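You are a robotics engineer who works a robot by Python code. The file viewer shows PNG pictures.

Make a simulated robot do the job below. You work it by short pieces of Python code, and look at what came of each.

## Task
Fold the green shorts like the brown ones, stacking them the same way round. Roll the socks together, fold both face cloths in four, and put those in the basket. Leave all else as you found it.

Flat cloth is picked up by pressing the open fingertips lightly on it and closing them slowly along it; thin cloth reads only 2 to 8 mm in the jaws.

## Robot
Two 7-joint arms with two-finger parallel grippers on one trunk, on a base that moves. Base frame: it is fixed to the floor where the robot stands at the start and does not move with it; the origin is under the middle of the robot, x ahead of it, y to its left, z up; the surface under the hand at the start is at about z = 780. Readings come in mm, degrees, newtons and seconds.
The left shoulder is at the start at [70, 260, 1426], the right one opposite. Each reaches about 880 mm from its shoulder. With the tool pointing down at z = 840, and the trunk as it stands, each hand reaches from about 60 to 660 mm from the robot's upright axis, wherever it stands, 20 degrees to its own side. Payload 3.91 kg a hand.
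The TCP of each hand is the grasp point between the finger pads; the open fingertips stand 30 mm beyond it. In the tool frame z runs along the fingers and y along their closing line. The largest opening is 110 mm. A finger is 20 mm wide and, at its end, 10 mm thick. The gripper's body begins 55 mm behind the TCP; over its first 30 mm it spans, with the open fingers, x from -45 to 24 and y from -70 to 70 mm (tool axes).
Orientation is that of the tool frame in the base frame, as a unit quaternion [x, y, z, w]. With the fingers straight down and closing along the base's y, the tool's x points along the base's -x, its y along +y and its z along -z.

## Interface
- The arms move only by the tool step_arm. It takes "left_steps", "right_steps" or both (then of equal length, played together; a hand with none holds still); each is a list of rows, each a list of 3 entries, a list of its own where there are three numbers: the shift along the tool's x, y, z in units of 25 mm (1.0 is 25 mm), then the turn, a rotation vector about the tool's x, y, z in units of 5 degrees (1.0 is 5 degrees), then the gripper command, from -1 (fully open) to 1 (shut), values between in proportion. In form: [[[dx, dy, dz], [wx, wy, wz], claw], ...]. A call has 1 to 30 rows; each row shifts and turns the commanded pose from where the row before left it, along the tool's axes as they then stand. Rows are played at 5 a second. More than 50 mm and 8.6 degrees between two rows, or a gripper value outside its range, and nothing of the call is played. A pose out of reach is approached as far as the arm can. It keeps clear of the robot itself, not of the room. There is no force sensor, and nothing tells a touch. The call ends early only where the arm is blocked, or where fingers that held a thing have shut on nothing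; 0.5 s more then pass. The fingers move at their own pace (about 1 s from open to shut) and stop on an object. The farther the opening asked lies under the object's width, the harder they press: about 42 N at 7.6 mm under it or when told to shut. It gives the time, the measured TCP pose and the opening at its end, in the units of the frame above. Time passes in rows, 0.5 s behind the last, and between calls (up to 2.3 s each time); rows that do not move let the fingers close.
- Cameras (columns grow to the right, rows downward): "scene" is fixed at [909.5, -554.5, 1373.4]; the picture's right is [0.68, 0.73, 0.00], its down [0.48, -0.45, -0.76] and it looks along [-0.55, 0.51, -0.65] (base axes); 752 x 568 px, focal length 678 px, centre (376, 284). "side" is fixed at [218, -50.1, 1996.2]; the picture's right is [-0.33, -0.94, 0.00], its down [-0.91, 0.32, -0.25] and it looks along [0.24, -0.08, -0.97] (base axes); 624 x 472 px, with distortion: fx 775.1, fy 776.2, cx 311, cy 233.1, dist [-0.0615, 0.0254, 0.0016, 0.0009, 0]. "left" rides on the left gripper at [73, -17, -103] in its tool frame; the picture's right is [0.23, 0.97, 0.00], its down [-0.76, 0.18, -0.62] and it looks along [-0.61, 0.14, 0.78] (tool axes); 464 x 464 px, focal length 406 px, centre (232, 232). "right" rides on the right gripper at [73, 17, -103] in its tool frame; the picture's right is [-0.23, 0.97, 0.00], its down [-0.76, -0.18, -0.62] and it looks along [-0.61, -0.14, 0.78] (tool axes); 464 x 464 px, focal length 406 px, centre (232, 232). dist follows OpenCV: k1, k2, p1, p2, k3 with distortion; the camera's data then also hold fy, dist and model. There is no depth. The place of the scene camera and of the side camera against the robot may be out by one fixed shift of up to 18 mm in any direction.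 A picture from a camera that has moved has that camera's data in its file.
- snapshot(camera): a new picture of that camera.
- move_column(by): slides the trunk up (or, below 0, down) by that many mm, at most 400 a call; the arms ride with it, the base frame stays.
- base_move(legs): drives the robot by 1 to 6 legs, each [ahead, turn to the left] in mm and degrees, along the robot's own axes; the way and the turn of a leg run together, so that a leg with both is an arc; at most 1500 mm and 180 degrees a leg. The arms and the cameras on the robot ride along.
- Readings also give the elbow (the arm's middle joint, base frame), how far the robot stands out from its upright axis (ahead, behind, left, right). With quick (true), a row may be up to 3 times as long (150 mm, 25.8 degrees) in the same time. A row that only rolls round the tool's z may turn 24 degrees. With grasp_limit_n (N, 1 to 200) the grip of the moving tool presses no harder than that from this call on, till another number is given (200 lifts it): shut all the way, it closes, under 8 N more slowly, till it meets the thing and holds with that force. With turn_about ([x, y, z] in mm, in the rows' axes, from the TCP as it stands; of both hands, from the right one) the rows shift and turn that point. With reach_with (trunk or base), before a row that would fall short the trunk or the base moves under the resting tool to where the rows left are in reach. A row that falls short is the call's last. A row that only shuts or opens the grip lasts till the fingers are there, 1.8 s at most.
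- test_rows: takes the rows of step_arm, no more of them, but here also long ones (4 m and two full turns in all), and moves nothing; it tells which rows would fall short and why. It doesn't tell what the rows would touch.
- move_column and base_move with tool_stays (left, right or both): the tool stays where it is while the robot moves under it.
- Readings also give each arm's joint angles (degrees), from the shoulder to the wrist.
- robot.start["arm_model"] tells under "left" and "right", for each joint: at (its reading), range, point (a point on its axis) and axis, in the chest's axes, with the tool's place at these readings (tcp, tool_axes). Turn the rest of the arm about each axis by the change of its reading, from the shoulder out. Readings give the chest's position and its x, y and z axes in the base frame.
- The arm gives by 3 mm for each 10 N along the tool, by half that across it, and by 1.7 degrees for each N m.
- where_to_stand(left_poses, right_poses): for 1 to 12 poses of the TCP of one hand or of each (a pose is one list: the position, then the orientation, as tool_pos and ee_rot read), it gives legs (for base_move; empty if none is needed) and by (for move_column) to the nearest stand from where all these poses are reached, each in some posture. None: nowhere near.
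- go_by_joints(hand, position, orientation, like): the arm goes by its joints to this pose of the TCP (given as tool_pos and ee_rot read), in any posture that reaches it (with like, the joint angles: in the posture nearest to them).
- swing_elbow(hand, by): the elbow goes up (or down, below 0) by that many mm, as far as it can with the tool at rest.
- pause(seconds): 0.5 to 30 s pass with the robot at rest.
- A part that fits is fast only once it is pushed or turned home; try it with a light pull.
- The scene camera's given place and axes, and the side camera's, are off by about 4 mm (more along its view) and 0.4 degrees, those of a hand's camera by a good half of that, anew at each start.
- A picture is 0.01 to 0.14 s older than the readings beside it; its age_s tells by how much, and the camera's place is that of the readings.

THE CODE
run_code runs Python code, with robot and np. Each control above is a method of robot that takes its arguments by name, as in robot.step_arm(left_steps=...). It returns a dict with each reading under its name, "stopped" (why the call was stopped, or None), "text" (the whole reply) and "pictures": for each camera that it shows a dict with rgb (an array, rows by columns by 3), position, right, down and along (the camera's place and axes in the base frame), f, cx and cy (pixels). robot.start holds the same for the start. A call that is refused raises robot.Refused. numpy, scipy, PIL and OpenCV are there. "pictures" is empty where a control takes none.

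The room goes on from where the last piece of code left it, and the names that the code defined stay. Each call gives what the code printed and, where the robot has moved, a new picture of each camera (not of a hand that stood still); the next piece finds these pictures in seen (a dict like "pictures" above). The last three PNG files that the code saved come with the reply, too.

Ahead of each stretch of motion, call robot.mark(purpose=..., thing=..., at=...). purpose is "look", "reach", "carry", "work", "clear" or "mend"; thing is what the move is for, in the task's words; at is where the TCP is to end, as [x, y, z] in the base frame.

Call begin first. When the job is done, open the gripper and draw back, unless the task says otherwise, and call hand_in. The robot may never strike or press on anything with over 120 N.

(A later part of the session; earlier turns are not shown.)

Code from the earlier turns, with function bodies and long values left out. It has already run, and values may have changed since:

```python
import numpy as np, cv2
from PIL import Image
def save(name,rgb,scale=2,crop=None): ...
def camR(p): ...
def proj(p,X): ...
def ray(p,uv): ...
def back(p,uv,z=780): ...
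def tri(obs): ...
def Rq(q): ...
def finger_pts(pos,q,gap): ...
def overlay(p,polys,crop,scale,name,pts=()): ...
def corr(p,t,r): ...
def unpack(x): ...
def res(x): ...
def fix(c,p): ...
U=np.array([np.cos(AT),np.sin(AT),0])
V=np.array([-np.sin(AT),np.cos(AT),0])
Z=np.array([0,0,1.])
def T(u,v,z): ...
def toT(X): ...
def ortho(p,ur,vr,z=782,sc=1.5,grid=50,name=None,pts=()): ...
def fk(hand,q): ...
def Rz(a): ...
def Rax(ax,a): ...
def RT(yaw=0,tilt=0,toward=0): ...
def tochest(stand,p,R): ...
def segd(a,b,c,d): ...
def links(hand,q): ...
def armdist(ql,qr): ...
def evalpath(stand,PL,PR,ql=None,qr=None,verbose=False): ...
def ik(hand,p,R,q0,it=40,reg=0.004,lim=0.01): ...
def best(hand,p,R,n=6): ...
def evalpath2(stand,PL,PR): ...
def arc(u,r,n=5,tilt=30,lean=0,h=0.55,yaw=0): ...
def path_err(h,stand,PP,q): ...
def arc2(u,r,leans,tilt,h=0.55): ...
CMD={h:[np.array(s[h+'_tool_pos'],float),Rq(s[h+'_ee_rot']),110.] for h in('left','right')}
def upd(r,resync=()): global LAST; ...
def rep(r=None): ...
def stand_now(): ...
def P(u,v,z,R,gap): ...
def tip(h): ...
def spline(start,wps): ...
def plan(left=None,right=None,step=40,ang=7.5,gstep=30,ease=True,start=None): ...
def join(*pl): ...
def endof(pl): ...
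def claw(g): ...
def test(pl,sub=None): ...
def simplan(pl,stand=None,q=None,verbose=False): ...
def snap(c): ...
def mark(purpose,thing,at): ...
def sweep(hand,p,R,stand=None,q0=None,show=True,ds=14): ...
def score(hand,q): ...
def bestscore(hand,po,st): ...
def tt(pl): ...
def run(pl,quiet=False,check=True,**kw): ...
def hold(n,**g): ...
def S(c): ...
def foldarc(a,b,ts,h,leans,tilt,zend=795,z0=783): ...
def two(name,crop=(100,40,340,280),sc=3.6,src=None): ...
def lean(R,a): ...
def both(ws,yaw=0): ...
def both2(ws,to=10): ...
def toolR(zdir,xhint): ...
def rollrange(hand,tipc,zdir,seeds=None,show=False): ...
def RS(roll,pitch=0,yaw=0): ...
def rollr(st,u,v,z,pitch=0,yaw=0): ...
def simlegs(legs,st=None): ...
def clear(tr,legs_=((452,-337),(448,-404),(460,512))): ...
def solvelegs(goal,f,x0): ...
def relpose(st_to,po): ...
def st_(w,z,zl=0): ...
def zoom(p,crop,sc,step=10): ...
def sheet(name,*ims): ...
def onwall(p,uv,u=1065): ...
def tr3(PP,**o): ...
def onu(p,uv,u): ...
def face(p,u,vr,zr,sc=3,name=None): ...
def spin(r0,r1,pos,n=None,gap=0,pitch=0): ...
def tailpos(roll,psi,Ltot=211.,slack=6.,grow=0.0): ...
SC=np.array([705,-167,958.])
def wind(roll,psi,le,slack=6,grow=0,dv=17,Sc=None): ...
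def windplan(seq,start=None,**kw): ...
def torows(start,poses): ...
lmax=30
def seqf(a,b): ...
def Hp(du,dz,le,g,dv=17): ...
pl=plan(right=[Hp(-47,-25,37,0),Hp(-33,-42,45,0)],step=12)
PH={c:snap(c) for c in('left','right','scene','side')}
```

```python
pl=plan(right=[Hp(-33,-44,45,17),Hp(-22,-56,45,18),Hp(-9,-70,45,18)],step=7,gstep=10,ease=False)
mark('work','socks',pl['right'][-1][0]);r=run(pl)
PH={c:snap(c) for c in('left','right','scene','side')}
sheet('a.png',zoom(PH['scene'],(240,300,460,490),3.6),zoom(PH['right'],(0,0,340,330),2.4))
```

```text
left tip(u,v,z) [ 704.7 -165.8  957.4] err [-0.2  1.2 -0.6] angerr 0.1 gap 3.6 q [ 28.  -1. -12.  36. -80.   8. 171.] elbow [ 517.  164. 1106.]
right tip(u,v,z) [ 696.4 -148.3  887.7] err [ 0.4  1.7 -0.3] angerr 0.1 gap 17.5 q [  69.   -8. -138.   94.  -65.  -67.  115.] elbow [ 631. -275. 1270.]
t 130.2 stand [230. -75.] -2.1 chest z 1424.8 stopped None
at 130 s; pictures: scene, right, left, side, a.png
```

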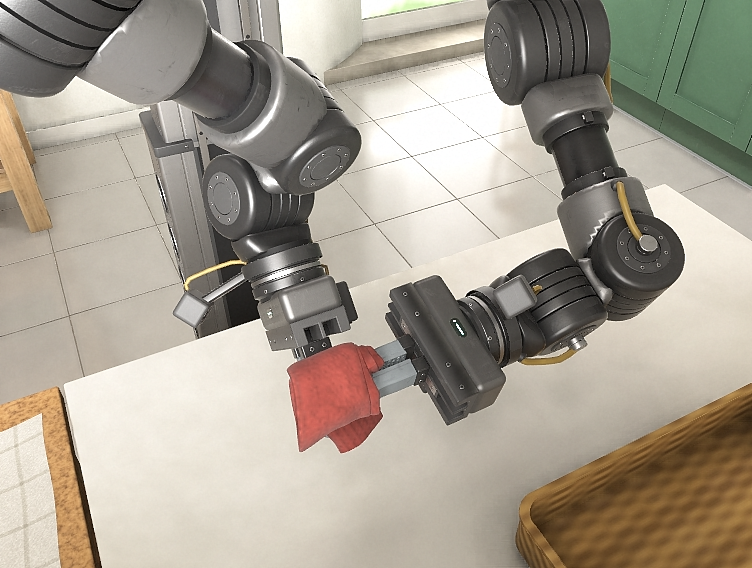

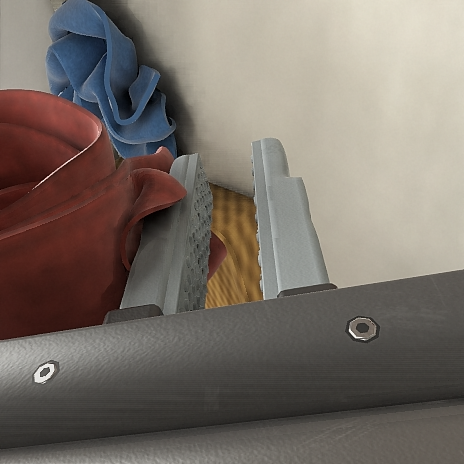

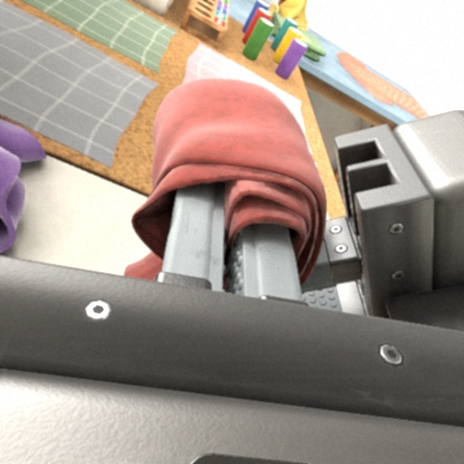

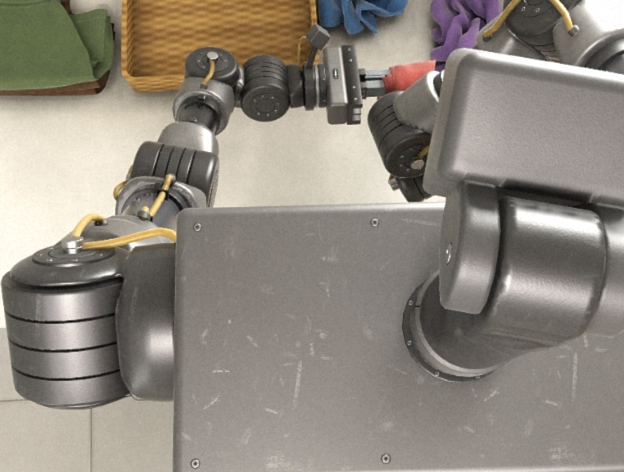

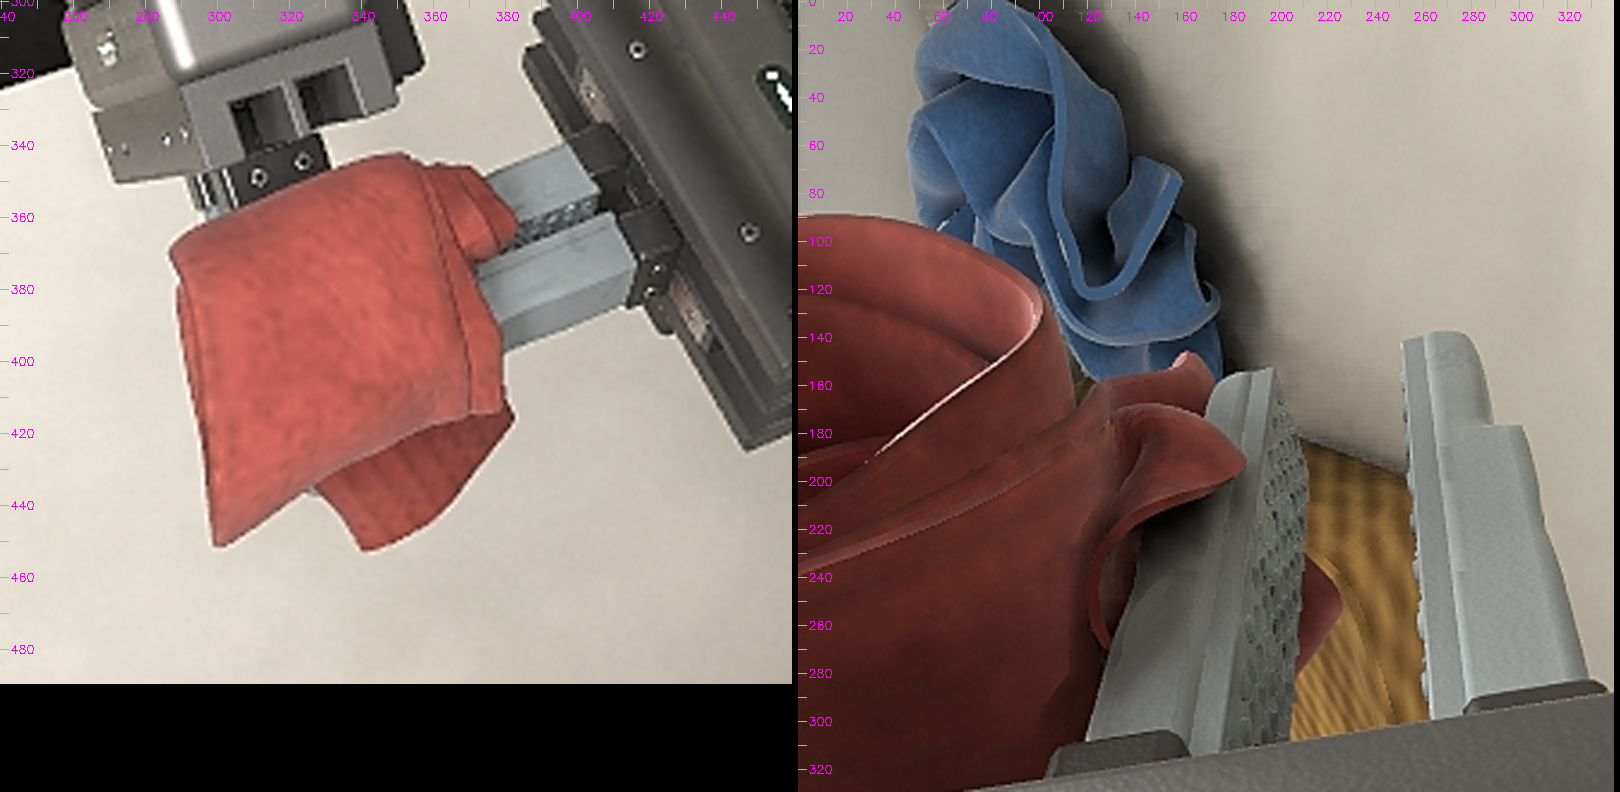

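```python
pl=plan(right=[Hp(-24,-84,42,18,10),Hp(-40,-70,28,45,-40),Hp(2,-22,3,100,-70)],step=30,ang=8)
print(tt(pl));mark('reach','socks',pl['right'][-1][0]);r=run(pl)
PH={c:snap(c) for c in('left','right','scene','side')}
sheet('a.png',zoom(PH['scene'],(240,300,460,490),3.6),zoom(PH['right'],(60,0,400,330),2.6))
def faceV(p,v,ur,zr,sc=5):
    zs=np.arange(zr[1],zr[0],-1/sc);us=np.arange(ur[0],ur[1],1/sc)
    X=v*V+us[None,:,None]*U+zs[:,None,None]*Z
    uv=np.nan_to_num(proj(p,X),nan=-99).astype(np.float32);im=cv2.remap(p['rgb'],uv[...,0],uv[...,1],cv2.INTER_CUBIC)
    for z in np.arange(np.ceil(zr[0]/20)*20,zr[1],20):
        y=int((zr[1]-z)*sc);cv2.line(im,(0,y),(12,y),(0,255,255),1);cv2.putText(im,str(int(z)),(14,y+4),0,.4,(255,0,255),1)
    for u in np.arange(np.ceil(ur[0]/20)*20,ur[1],20):
        x=int((u-ur[0])*sc);cv2.line(im,(x,0),(x,12),(0,255,255),1);cv2.putText(im,str(int(u)),(x-14,24),0,.4,(255,0,255),1)
    return im
sheet('b.png',faceV(PH['right'],-188,(630,790),(870,1020)),face(PH['scene'],725,(-230,-80),(870,1020),5))
```

```text
every row is in reach
left tip(u,v,z) [ 704.7 -165.9  957.4] err [-0.2  1.1 -0.6] angerr 0.2 gap 3.6 q [ 28.  -1. -12.  36. -80.   8. 171.] elbow [ 517.  163. 1107.]
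right tip(u,v,z) [ 707.2 -235.7  936. ] err [0.5 1.2 0. ] angerr 0.5 gap 99.8 q [  82.   16. -119.   94.  -58.  -13.   75.] elbow [ 652. -431. 1356.]
t 132.3 stand [230. -75.] -2.1 chest z 1424.9 stopped None
at 133 s; pictures: scene, right, side, a.png, b.png
```

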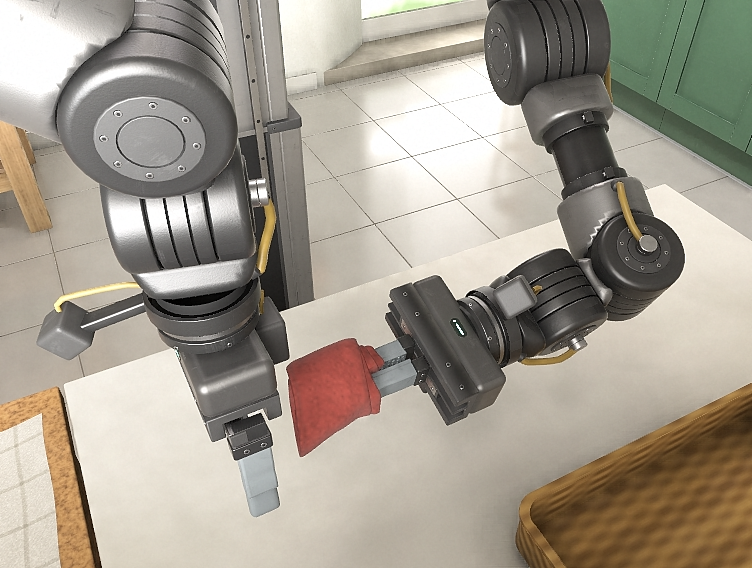

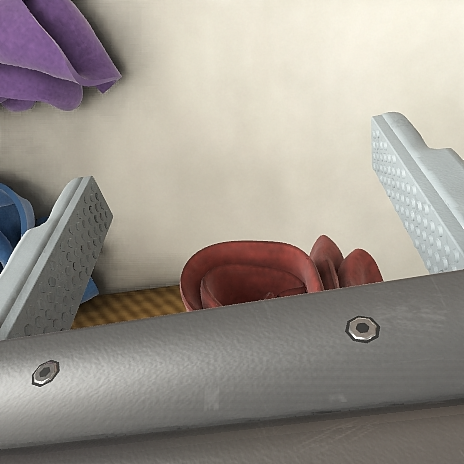

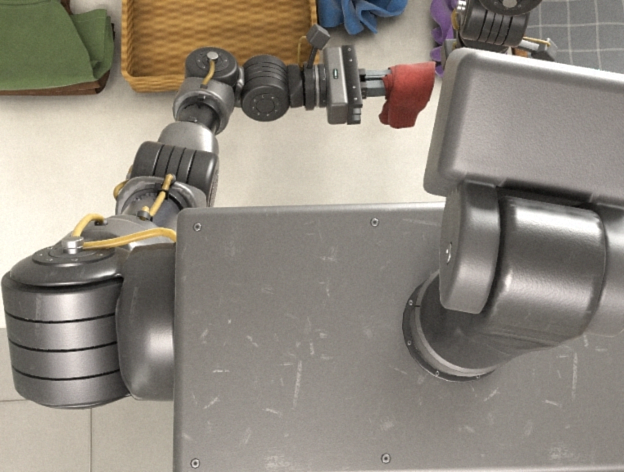

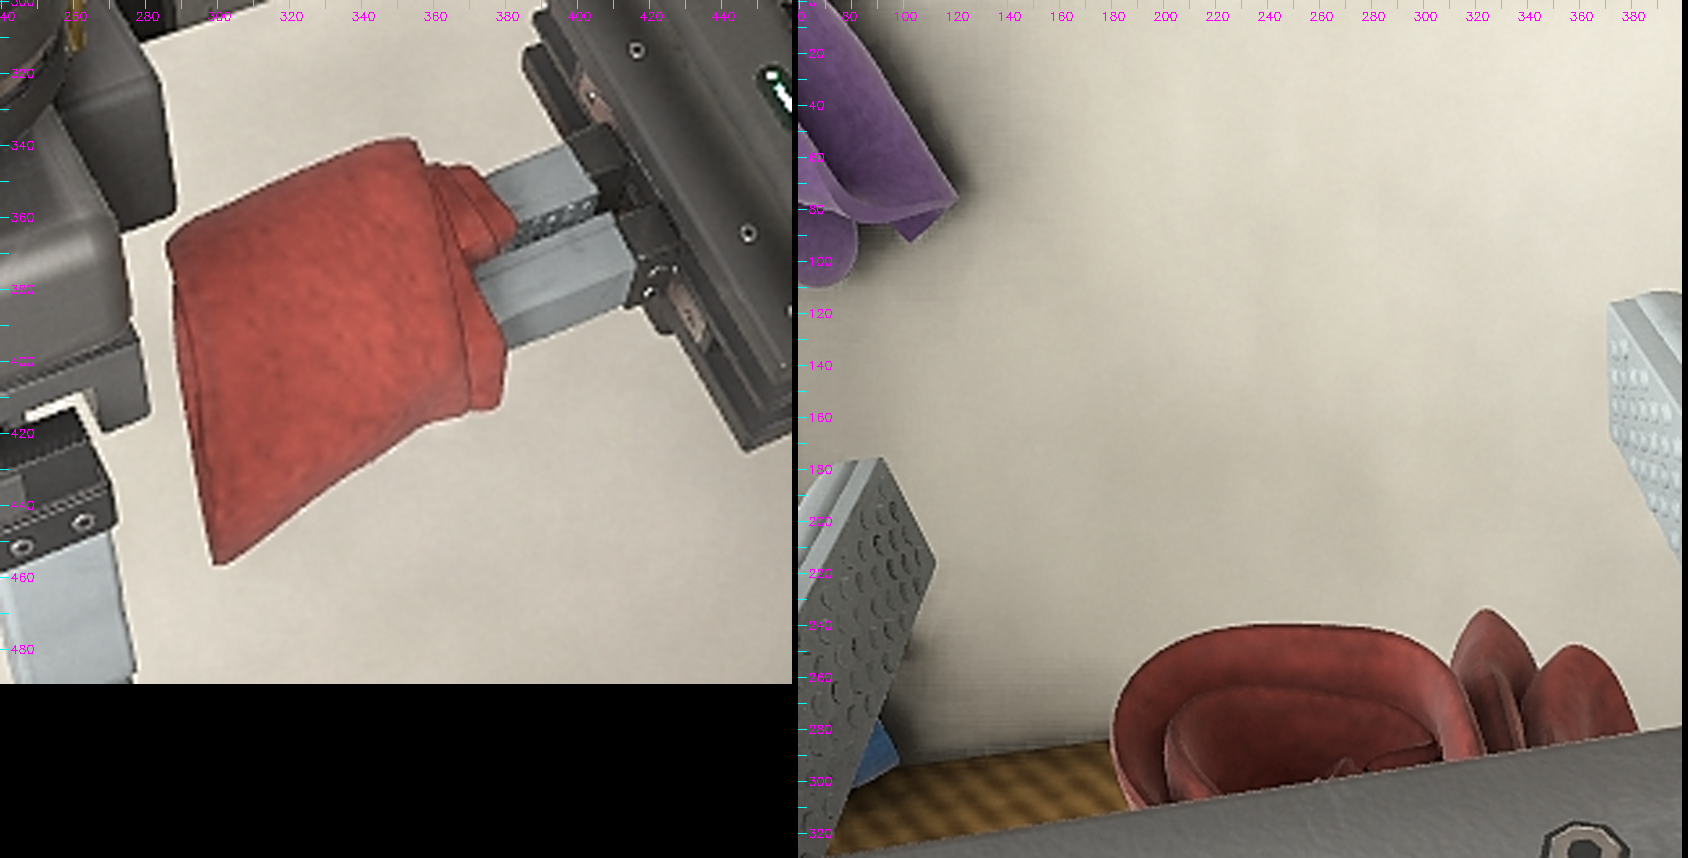

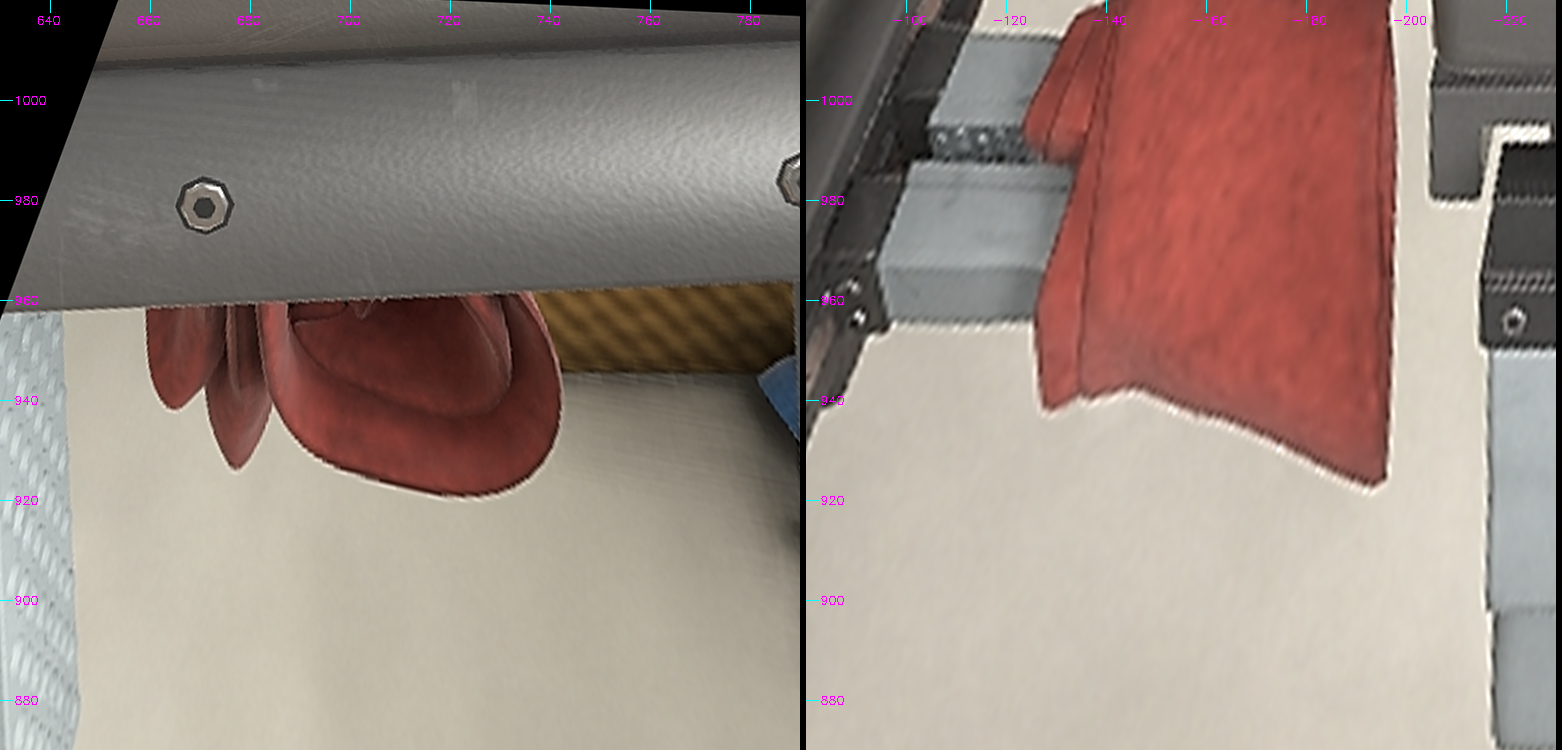

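```python
import inspect
rep()
```

```text
left tip(u,v,z) [ 704.7 -165.9  957.4] err [-0.2  1.1 -0.6] angerr 0.2 gap 3.6 q [ 28.  -1. -12.  36. -80.   8. 171.] elbow [ 517.  163. 1107.]
right tip(u,v,z) [ 707.2 -235.7  936. ] err [0.5 1.2 0. ] angerr 0.5 gap 99.8 q [  82.   16. -119.   94.  -58.  -13.   75.] elbow [ 652. -431. 1356.]
t 132.3 stand [230. -75.] -2.1 chest z 1424.9 stopped None
at 133 s; pictures: none, as the robot has not moved
```

```python
PP={c:snap(c) for c in ('scene','side','left','right')}
Image.fromarray(cv2.resize(PP['scene']['rgb'],None,fx=1.6,fy=1.6,interpolation=cv2.INTER_CUBIC)).save('a.png')
sheet('b.png',cv2.resize(PP['left']['rgb'],None,fx=1.5,fy=1.5),cv2.resize(PP['right']['rgb'],None,fx=1.5,fy=1.5))
Image.fromarray(cv2.resize(PP['side']['rgb'],None,fx=1.6,fy=1.6,interpolation=cv2.INTER_CUBIC)).save('c.png')
```

```text
at 136 s; pictures: a.png, b.png, c.png
```

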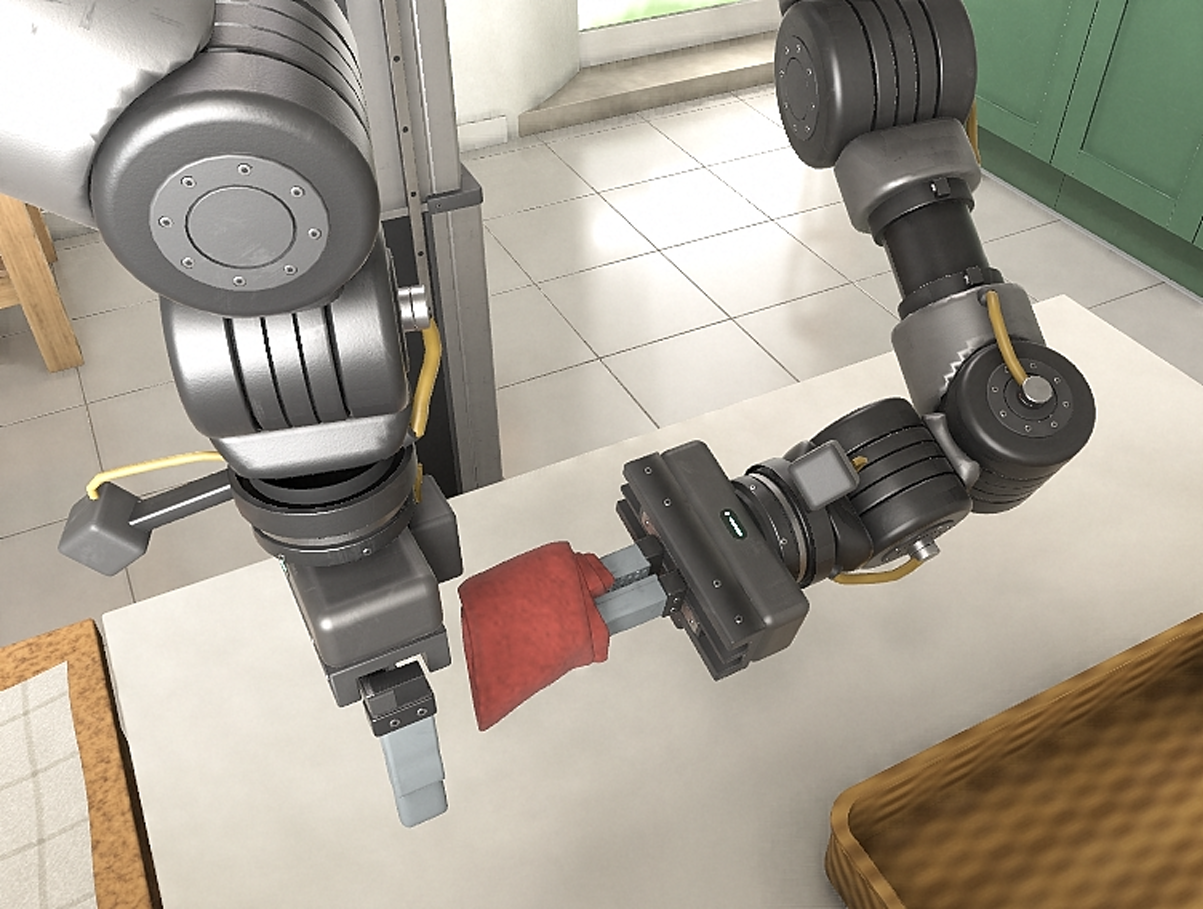

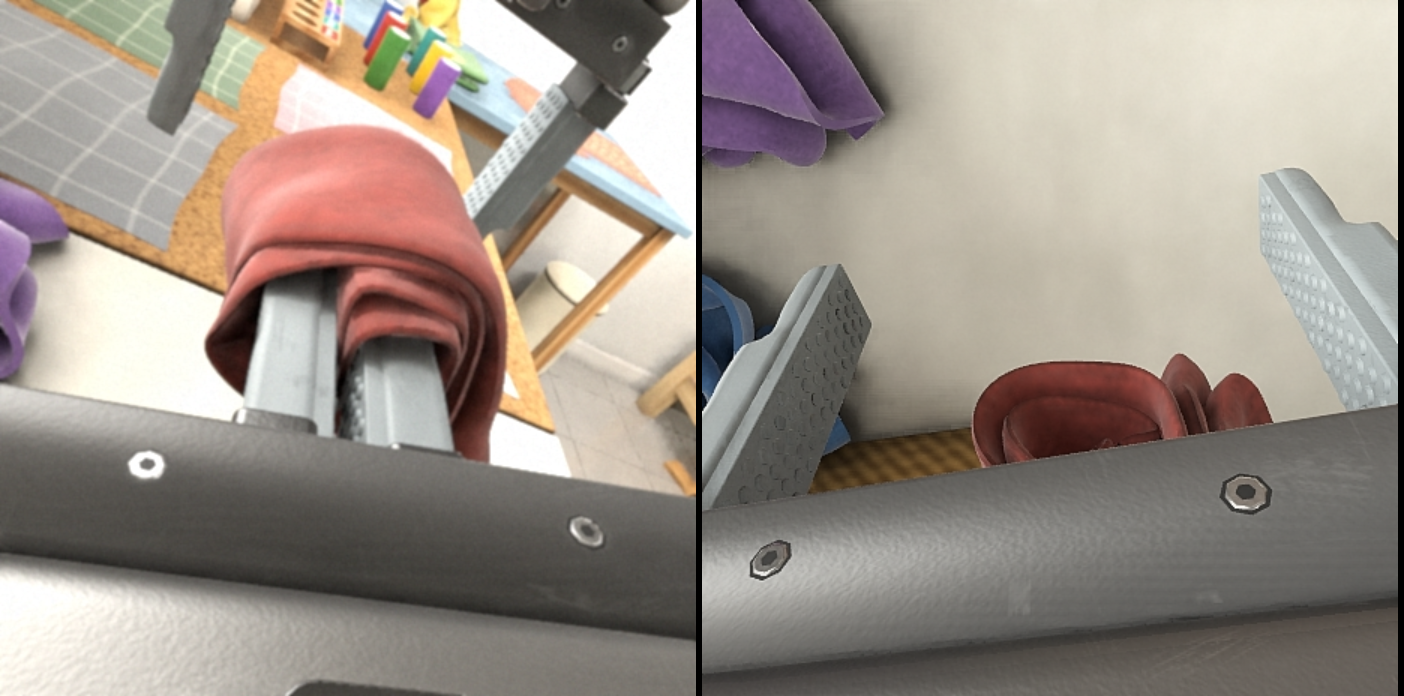

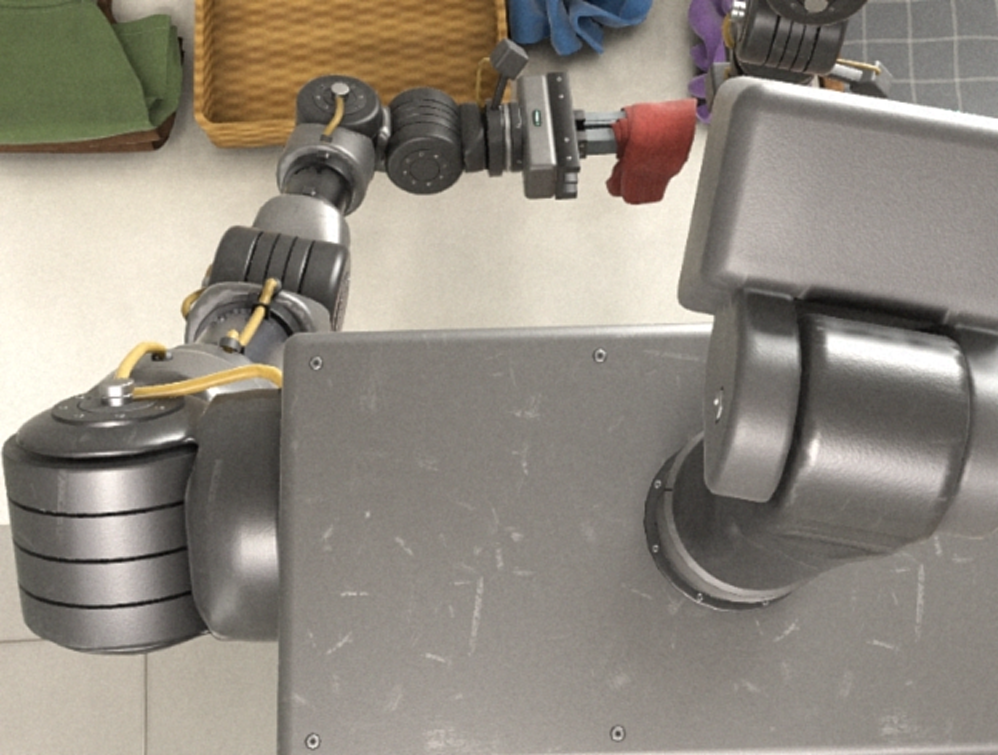

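```python
w=Hp(-3,-22,3,108,-14)
mark('reach','socks',w[0])
pl=plan(right=[w],step=22,gstep=10)
print(tt(pl))
run(pl)
PP={c:snap(c) for c in ('scene','side','left','right')}
sheet('a.png',zoom(PP['scene'],(220,300,440,540),3),cv2.resize(PP['left']['rgb'],None,fx=1.5,fy=1.5))
```

```text
every row is in reach
left tip(u,v,z) [ 704.7 -165.8  957.5] err [-0.2  1.2 -0.5] angerr 0.2 gap 3.6 q [ 28.  -1. -12.  36. -80.   8. 171.] elbow [ 516.  164. 1106.]
right tip(u,v,z) [ 701.5 -179.9  935.1] err [-0.3  1.  -0.9] angerr 0.4 gap 106.8 q [  81.    8. -118.   91.  -60.  -12.   81.] elbow [ 661. -380. 1350.]
t 137.3 stand [230. -75.] -2.1 chest z 1424.6 stopped None
at 138 s; pictures: scene, right, side, a.png
```

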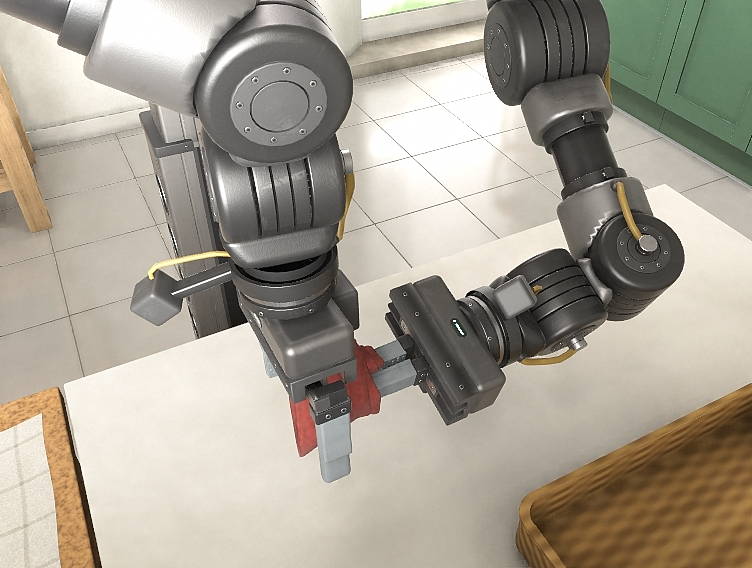

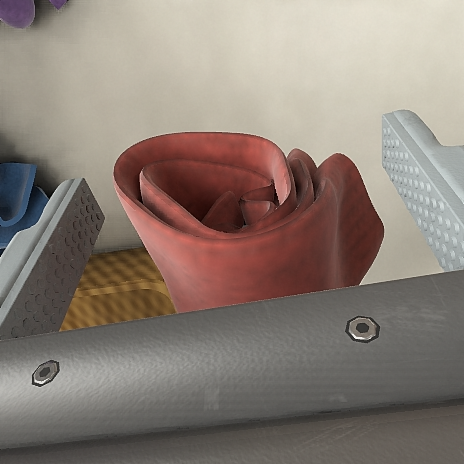

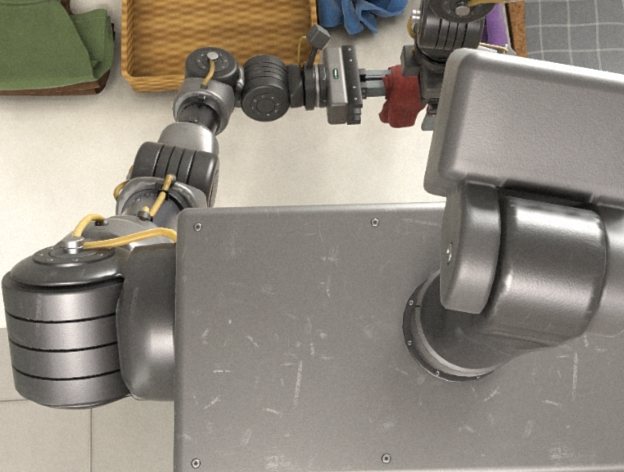

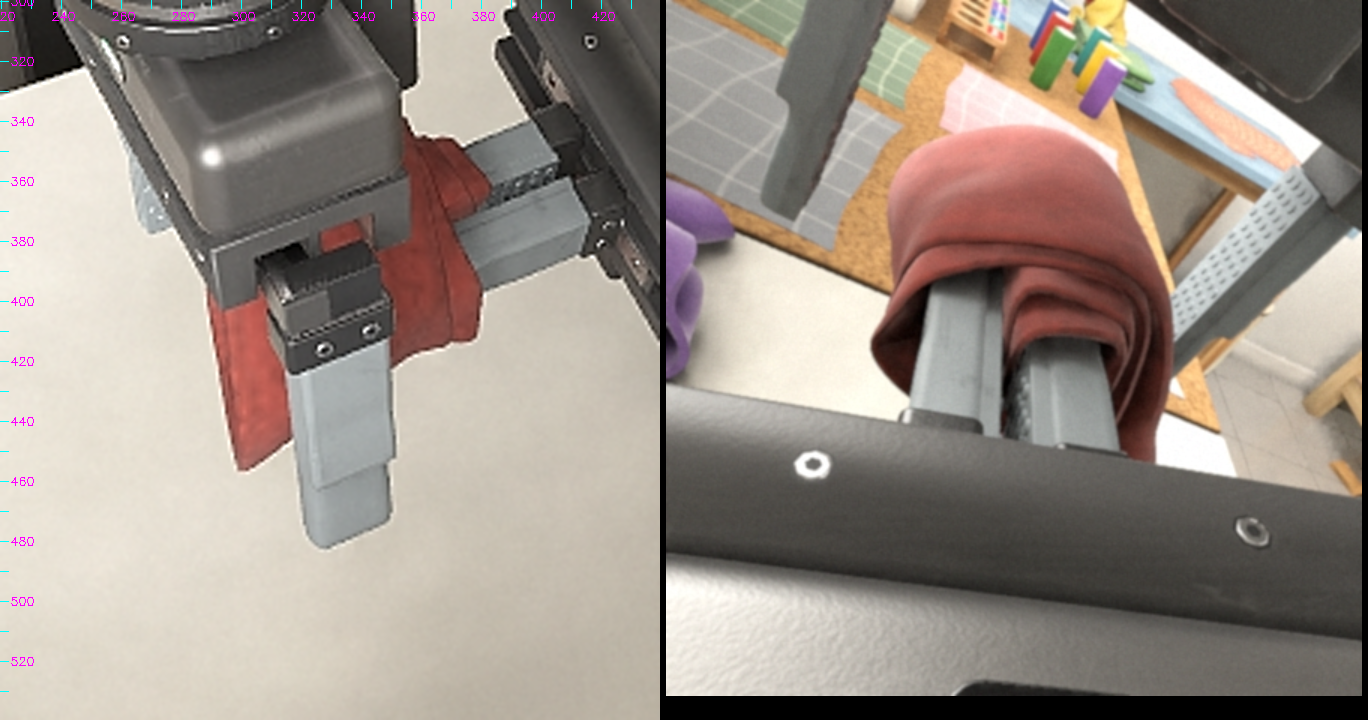

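```python
w=Hp(-1,-24,3,0,-13)
mark('reach','socks',w[0])
pl=join(plan(right=[w],step=22,gstep=20,ease=False),{'right':[w]*3})
run(pl,grasp_limit_n=3)
PP={c:snap(c) for c in ('scene','side','left','right')}
sheet('a.png',zoom(PP['scene'],(220,300,440,540),3),cv2.resize(PP['left']['rgb'],None,fx=1.5,fy=1.5))
```

```text
left tip(u,v,z) [ 704.7 -165.   957.3] err [-0.2  2.  -0.7] angerr 0.2 gap 3.6 q [ 28.  -0. -12.  36. -80.   8. 171.] elbow [ 516.  164. 1106.]
right tip(u,v,z) [ 703.6 -179.5  933.9] err [-0.2  0.6 -0.1] angerr 0.3 gap 35.3 q [  81.    8. -118.   91.  -60.  -12.   80.] elbow [ 660. -378. 1349.]
t 144.4 stand [230. -75.] -2.1 chest z 1424.6 stopped None
at 145 s; pictures: scene, right, side, a.png
```

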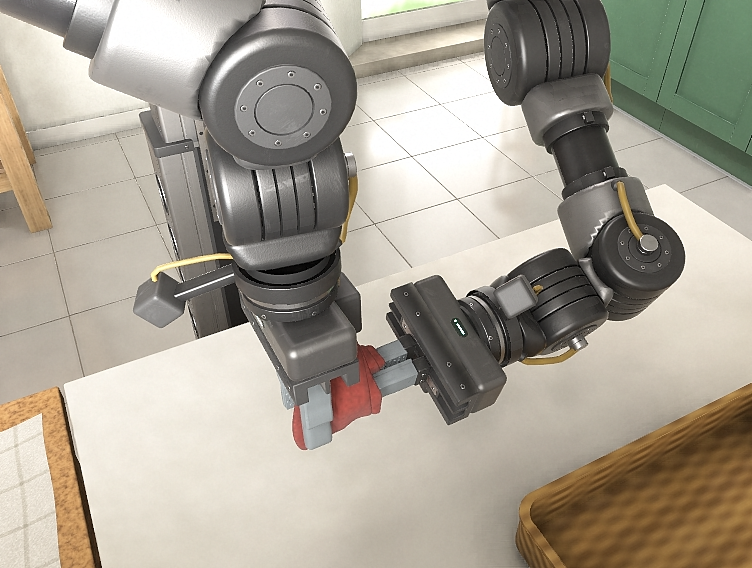

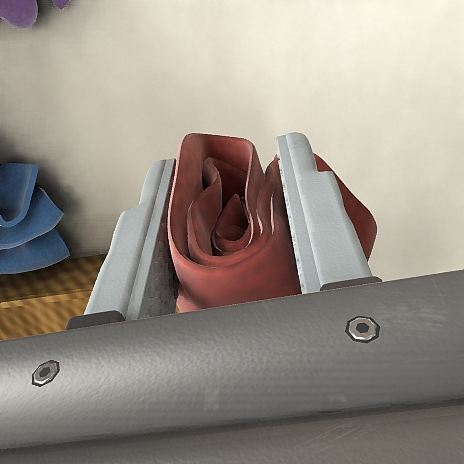

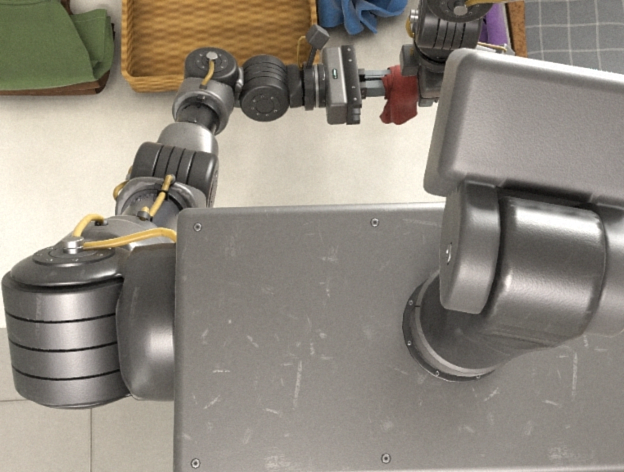

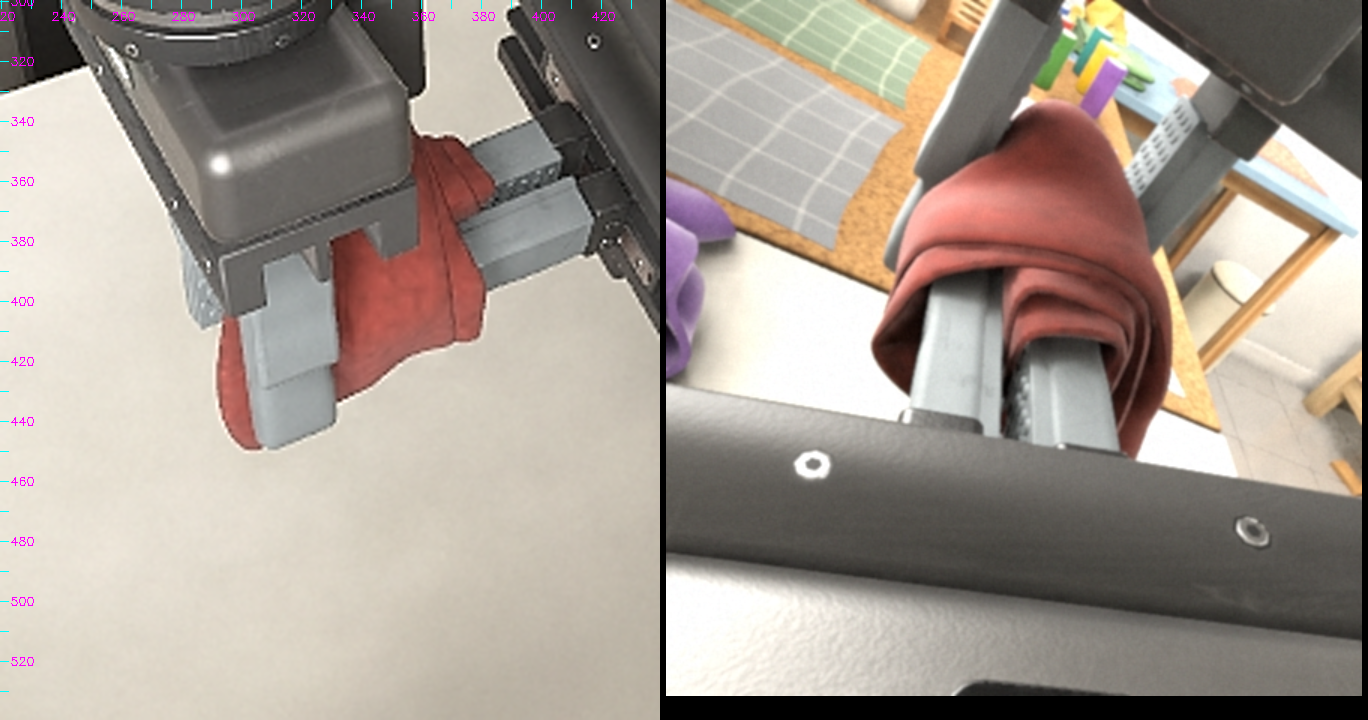

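```python
r=robot.snapshot(camera='right')
print(r['text'][:1500])
Image.fromarray(zoom(fix('right',r['pictures']['right']),(130,100,400,340),4)).save('a.png')
```

```text
taken
at 145 s; pictures: a.png
```

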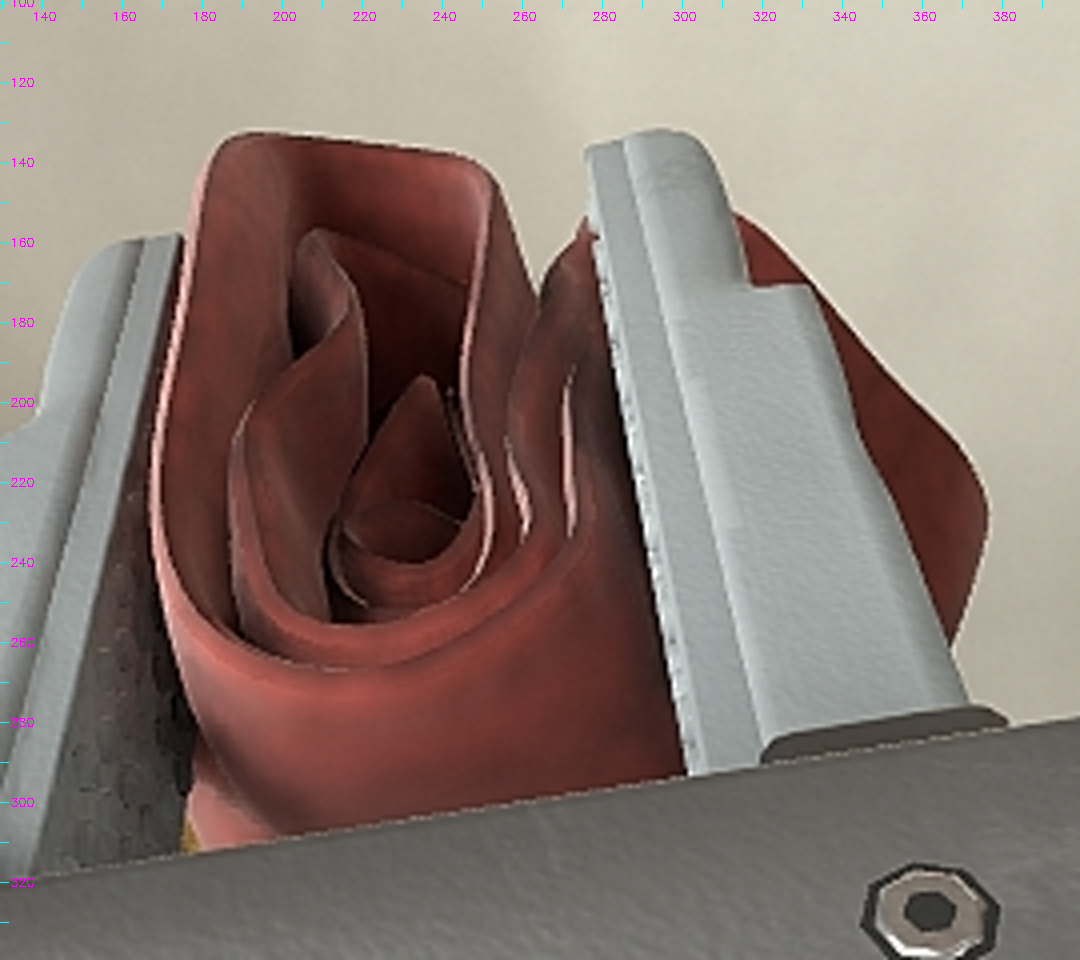

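```python
RL=CMD['left'][1]
t0=tip('left');print(t0,CMD['left'][2])
w1=P(t0[0],t0[1],t0[2],RL,8);w2=P(t0[0],t0[1]+16,t0[2],RL,8)
mark('clear','socks',w2[0])
pl=join({'left':[w1]*3},plan(left=[w2],step=5,start={'left':w1},ease=False))
run(pl)
PP={c:snap(c) for c in ('scene','side','left','right')}
sheet('a.png',zoom(PP['scene'],(220,300,440,540),3),zoom(PP['right'],(130,100,400,340),3))
```

```text
[ 705. -167.  958.] 0
left tip(u,v,z) [ 704.5 -149.9  957.8] err [-0.4  1.1 -0.2] angerr 0.2 gap 7.4 q [ 28.   1. -11.  38. -81.   8. 172.] elbow [ 513.  173. 1104.]
right tip(u,v,z) [ 704.3 -178.7  932.9] err [ 0.4  1.2 -1.1] angerr 0.3 gap 18.2 q [  80.    8. -118.   90.  -60.  -12.   80.] elbow [ 660. -379. 1347.]
t 147.4 stand [230. -75.] -2.1 chest z 1424.6 stopped None
at 148 s; pictures: scene, right, left, side, a.png
```

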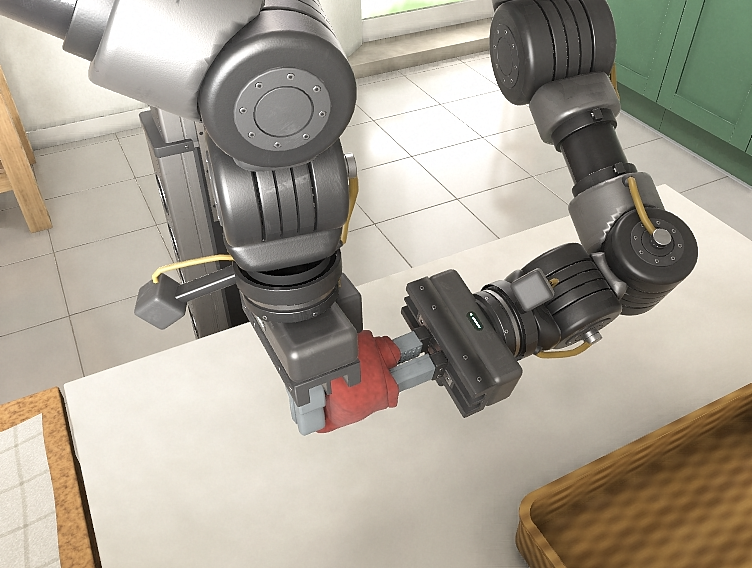

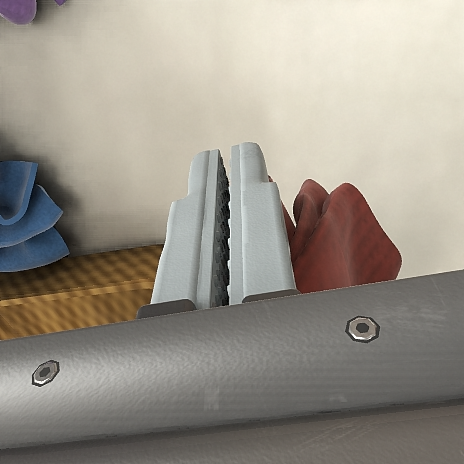

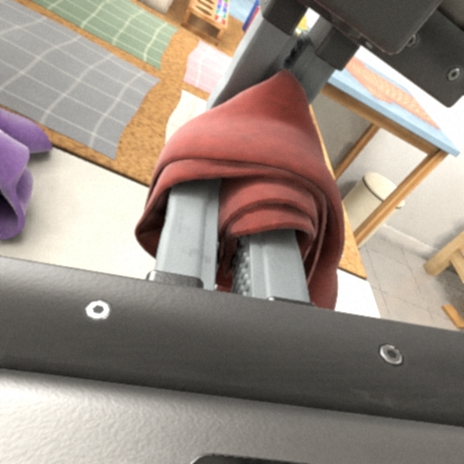

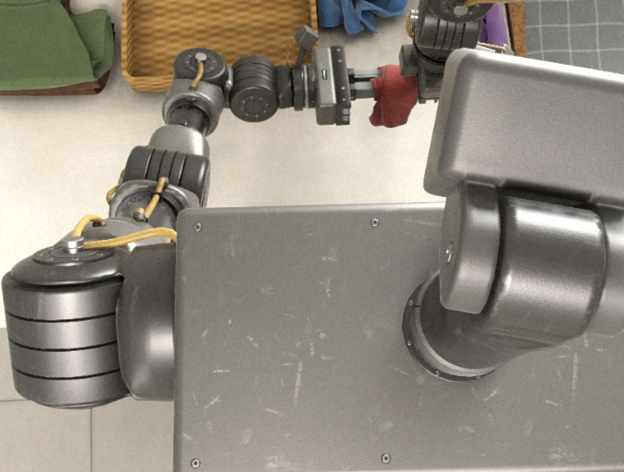

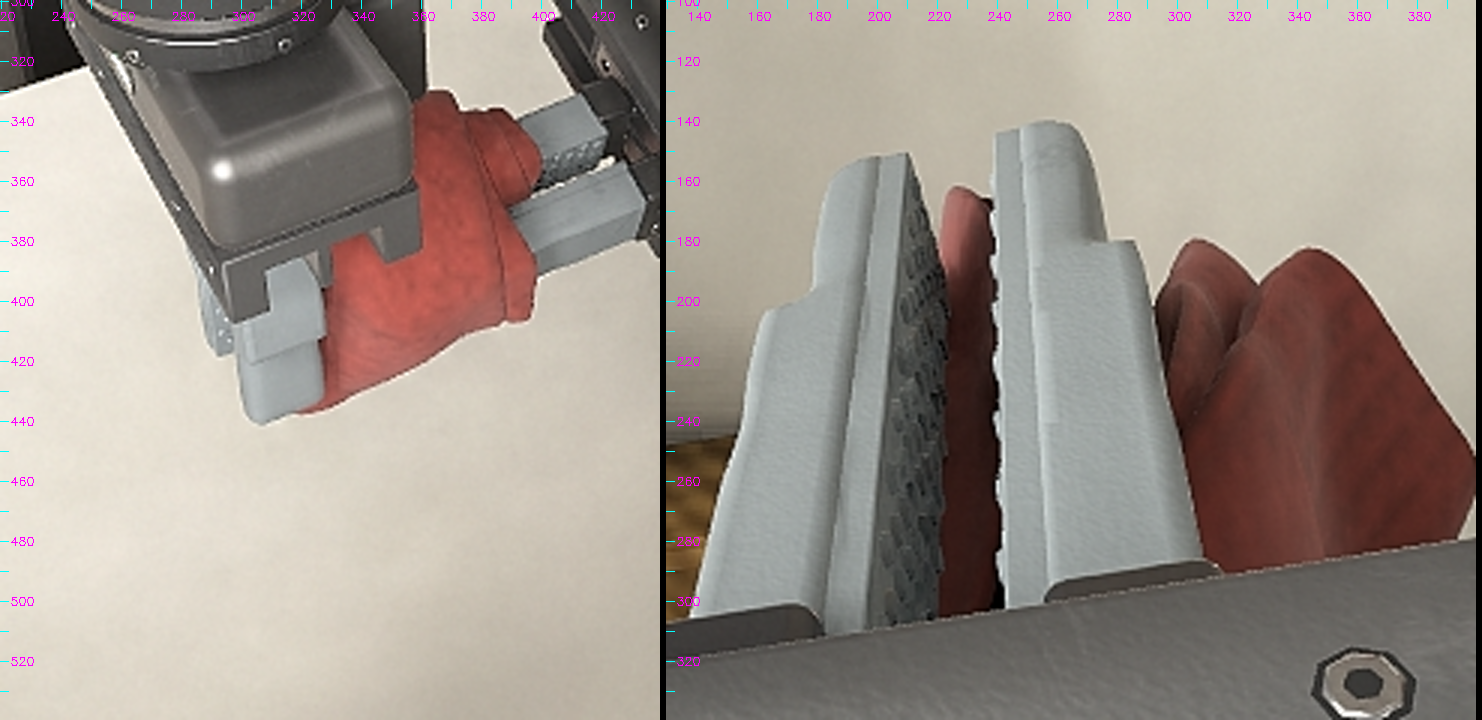

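```python
w1=Hp(-1,-24,3,70,-13);w2=Hp(-2,-24,3,90,1)
mark('mend','socks',w2[0])
CMD['right'][2]=8
pl=join({'right':[w1]*1},plan(right=[w2],step=8,gstep=20,start={'right':w1},ease=False))
run(pl,grasp_limit_n=20)
PP={c:snap(c) for c in ('scene','side','left','right')}
sheet('a.png',zoom(PP['scene'],(220,300,440,540),3),zoom(PP['right'],(100,100,400,340),3))
```

```text
left tip(u,v,z) [ 704.6 -149.7  957.8] err [-0.3  1.3 -0.2] angerr 0.2 gap 7.4 q [ 28.   1. -11.  38. -81.   8. 172.] elbow [ 513.  173. 1104.]
right tip(u,v,z) [ 702.9 -164.3  933.5] err [-0.   1.7 -0.5] angerr 0.1 gap 90.0 q [  80.    6. -118.   90.  -61.  -12.   81.] elbow [ 661. -367. 1345.]
t 150.0 stand [230. -75.] -2.1 chest z 1424.6 stopped None
at 150 s; pictures: scene, right, side, a.png
```

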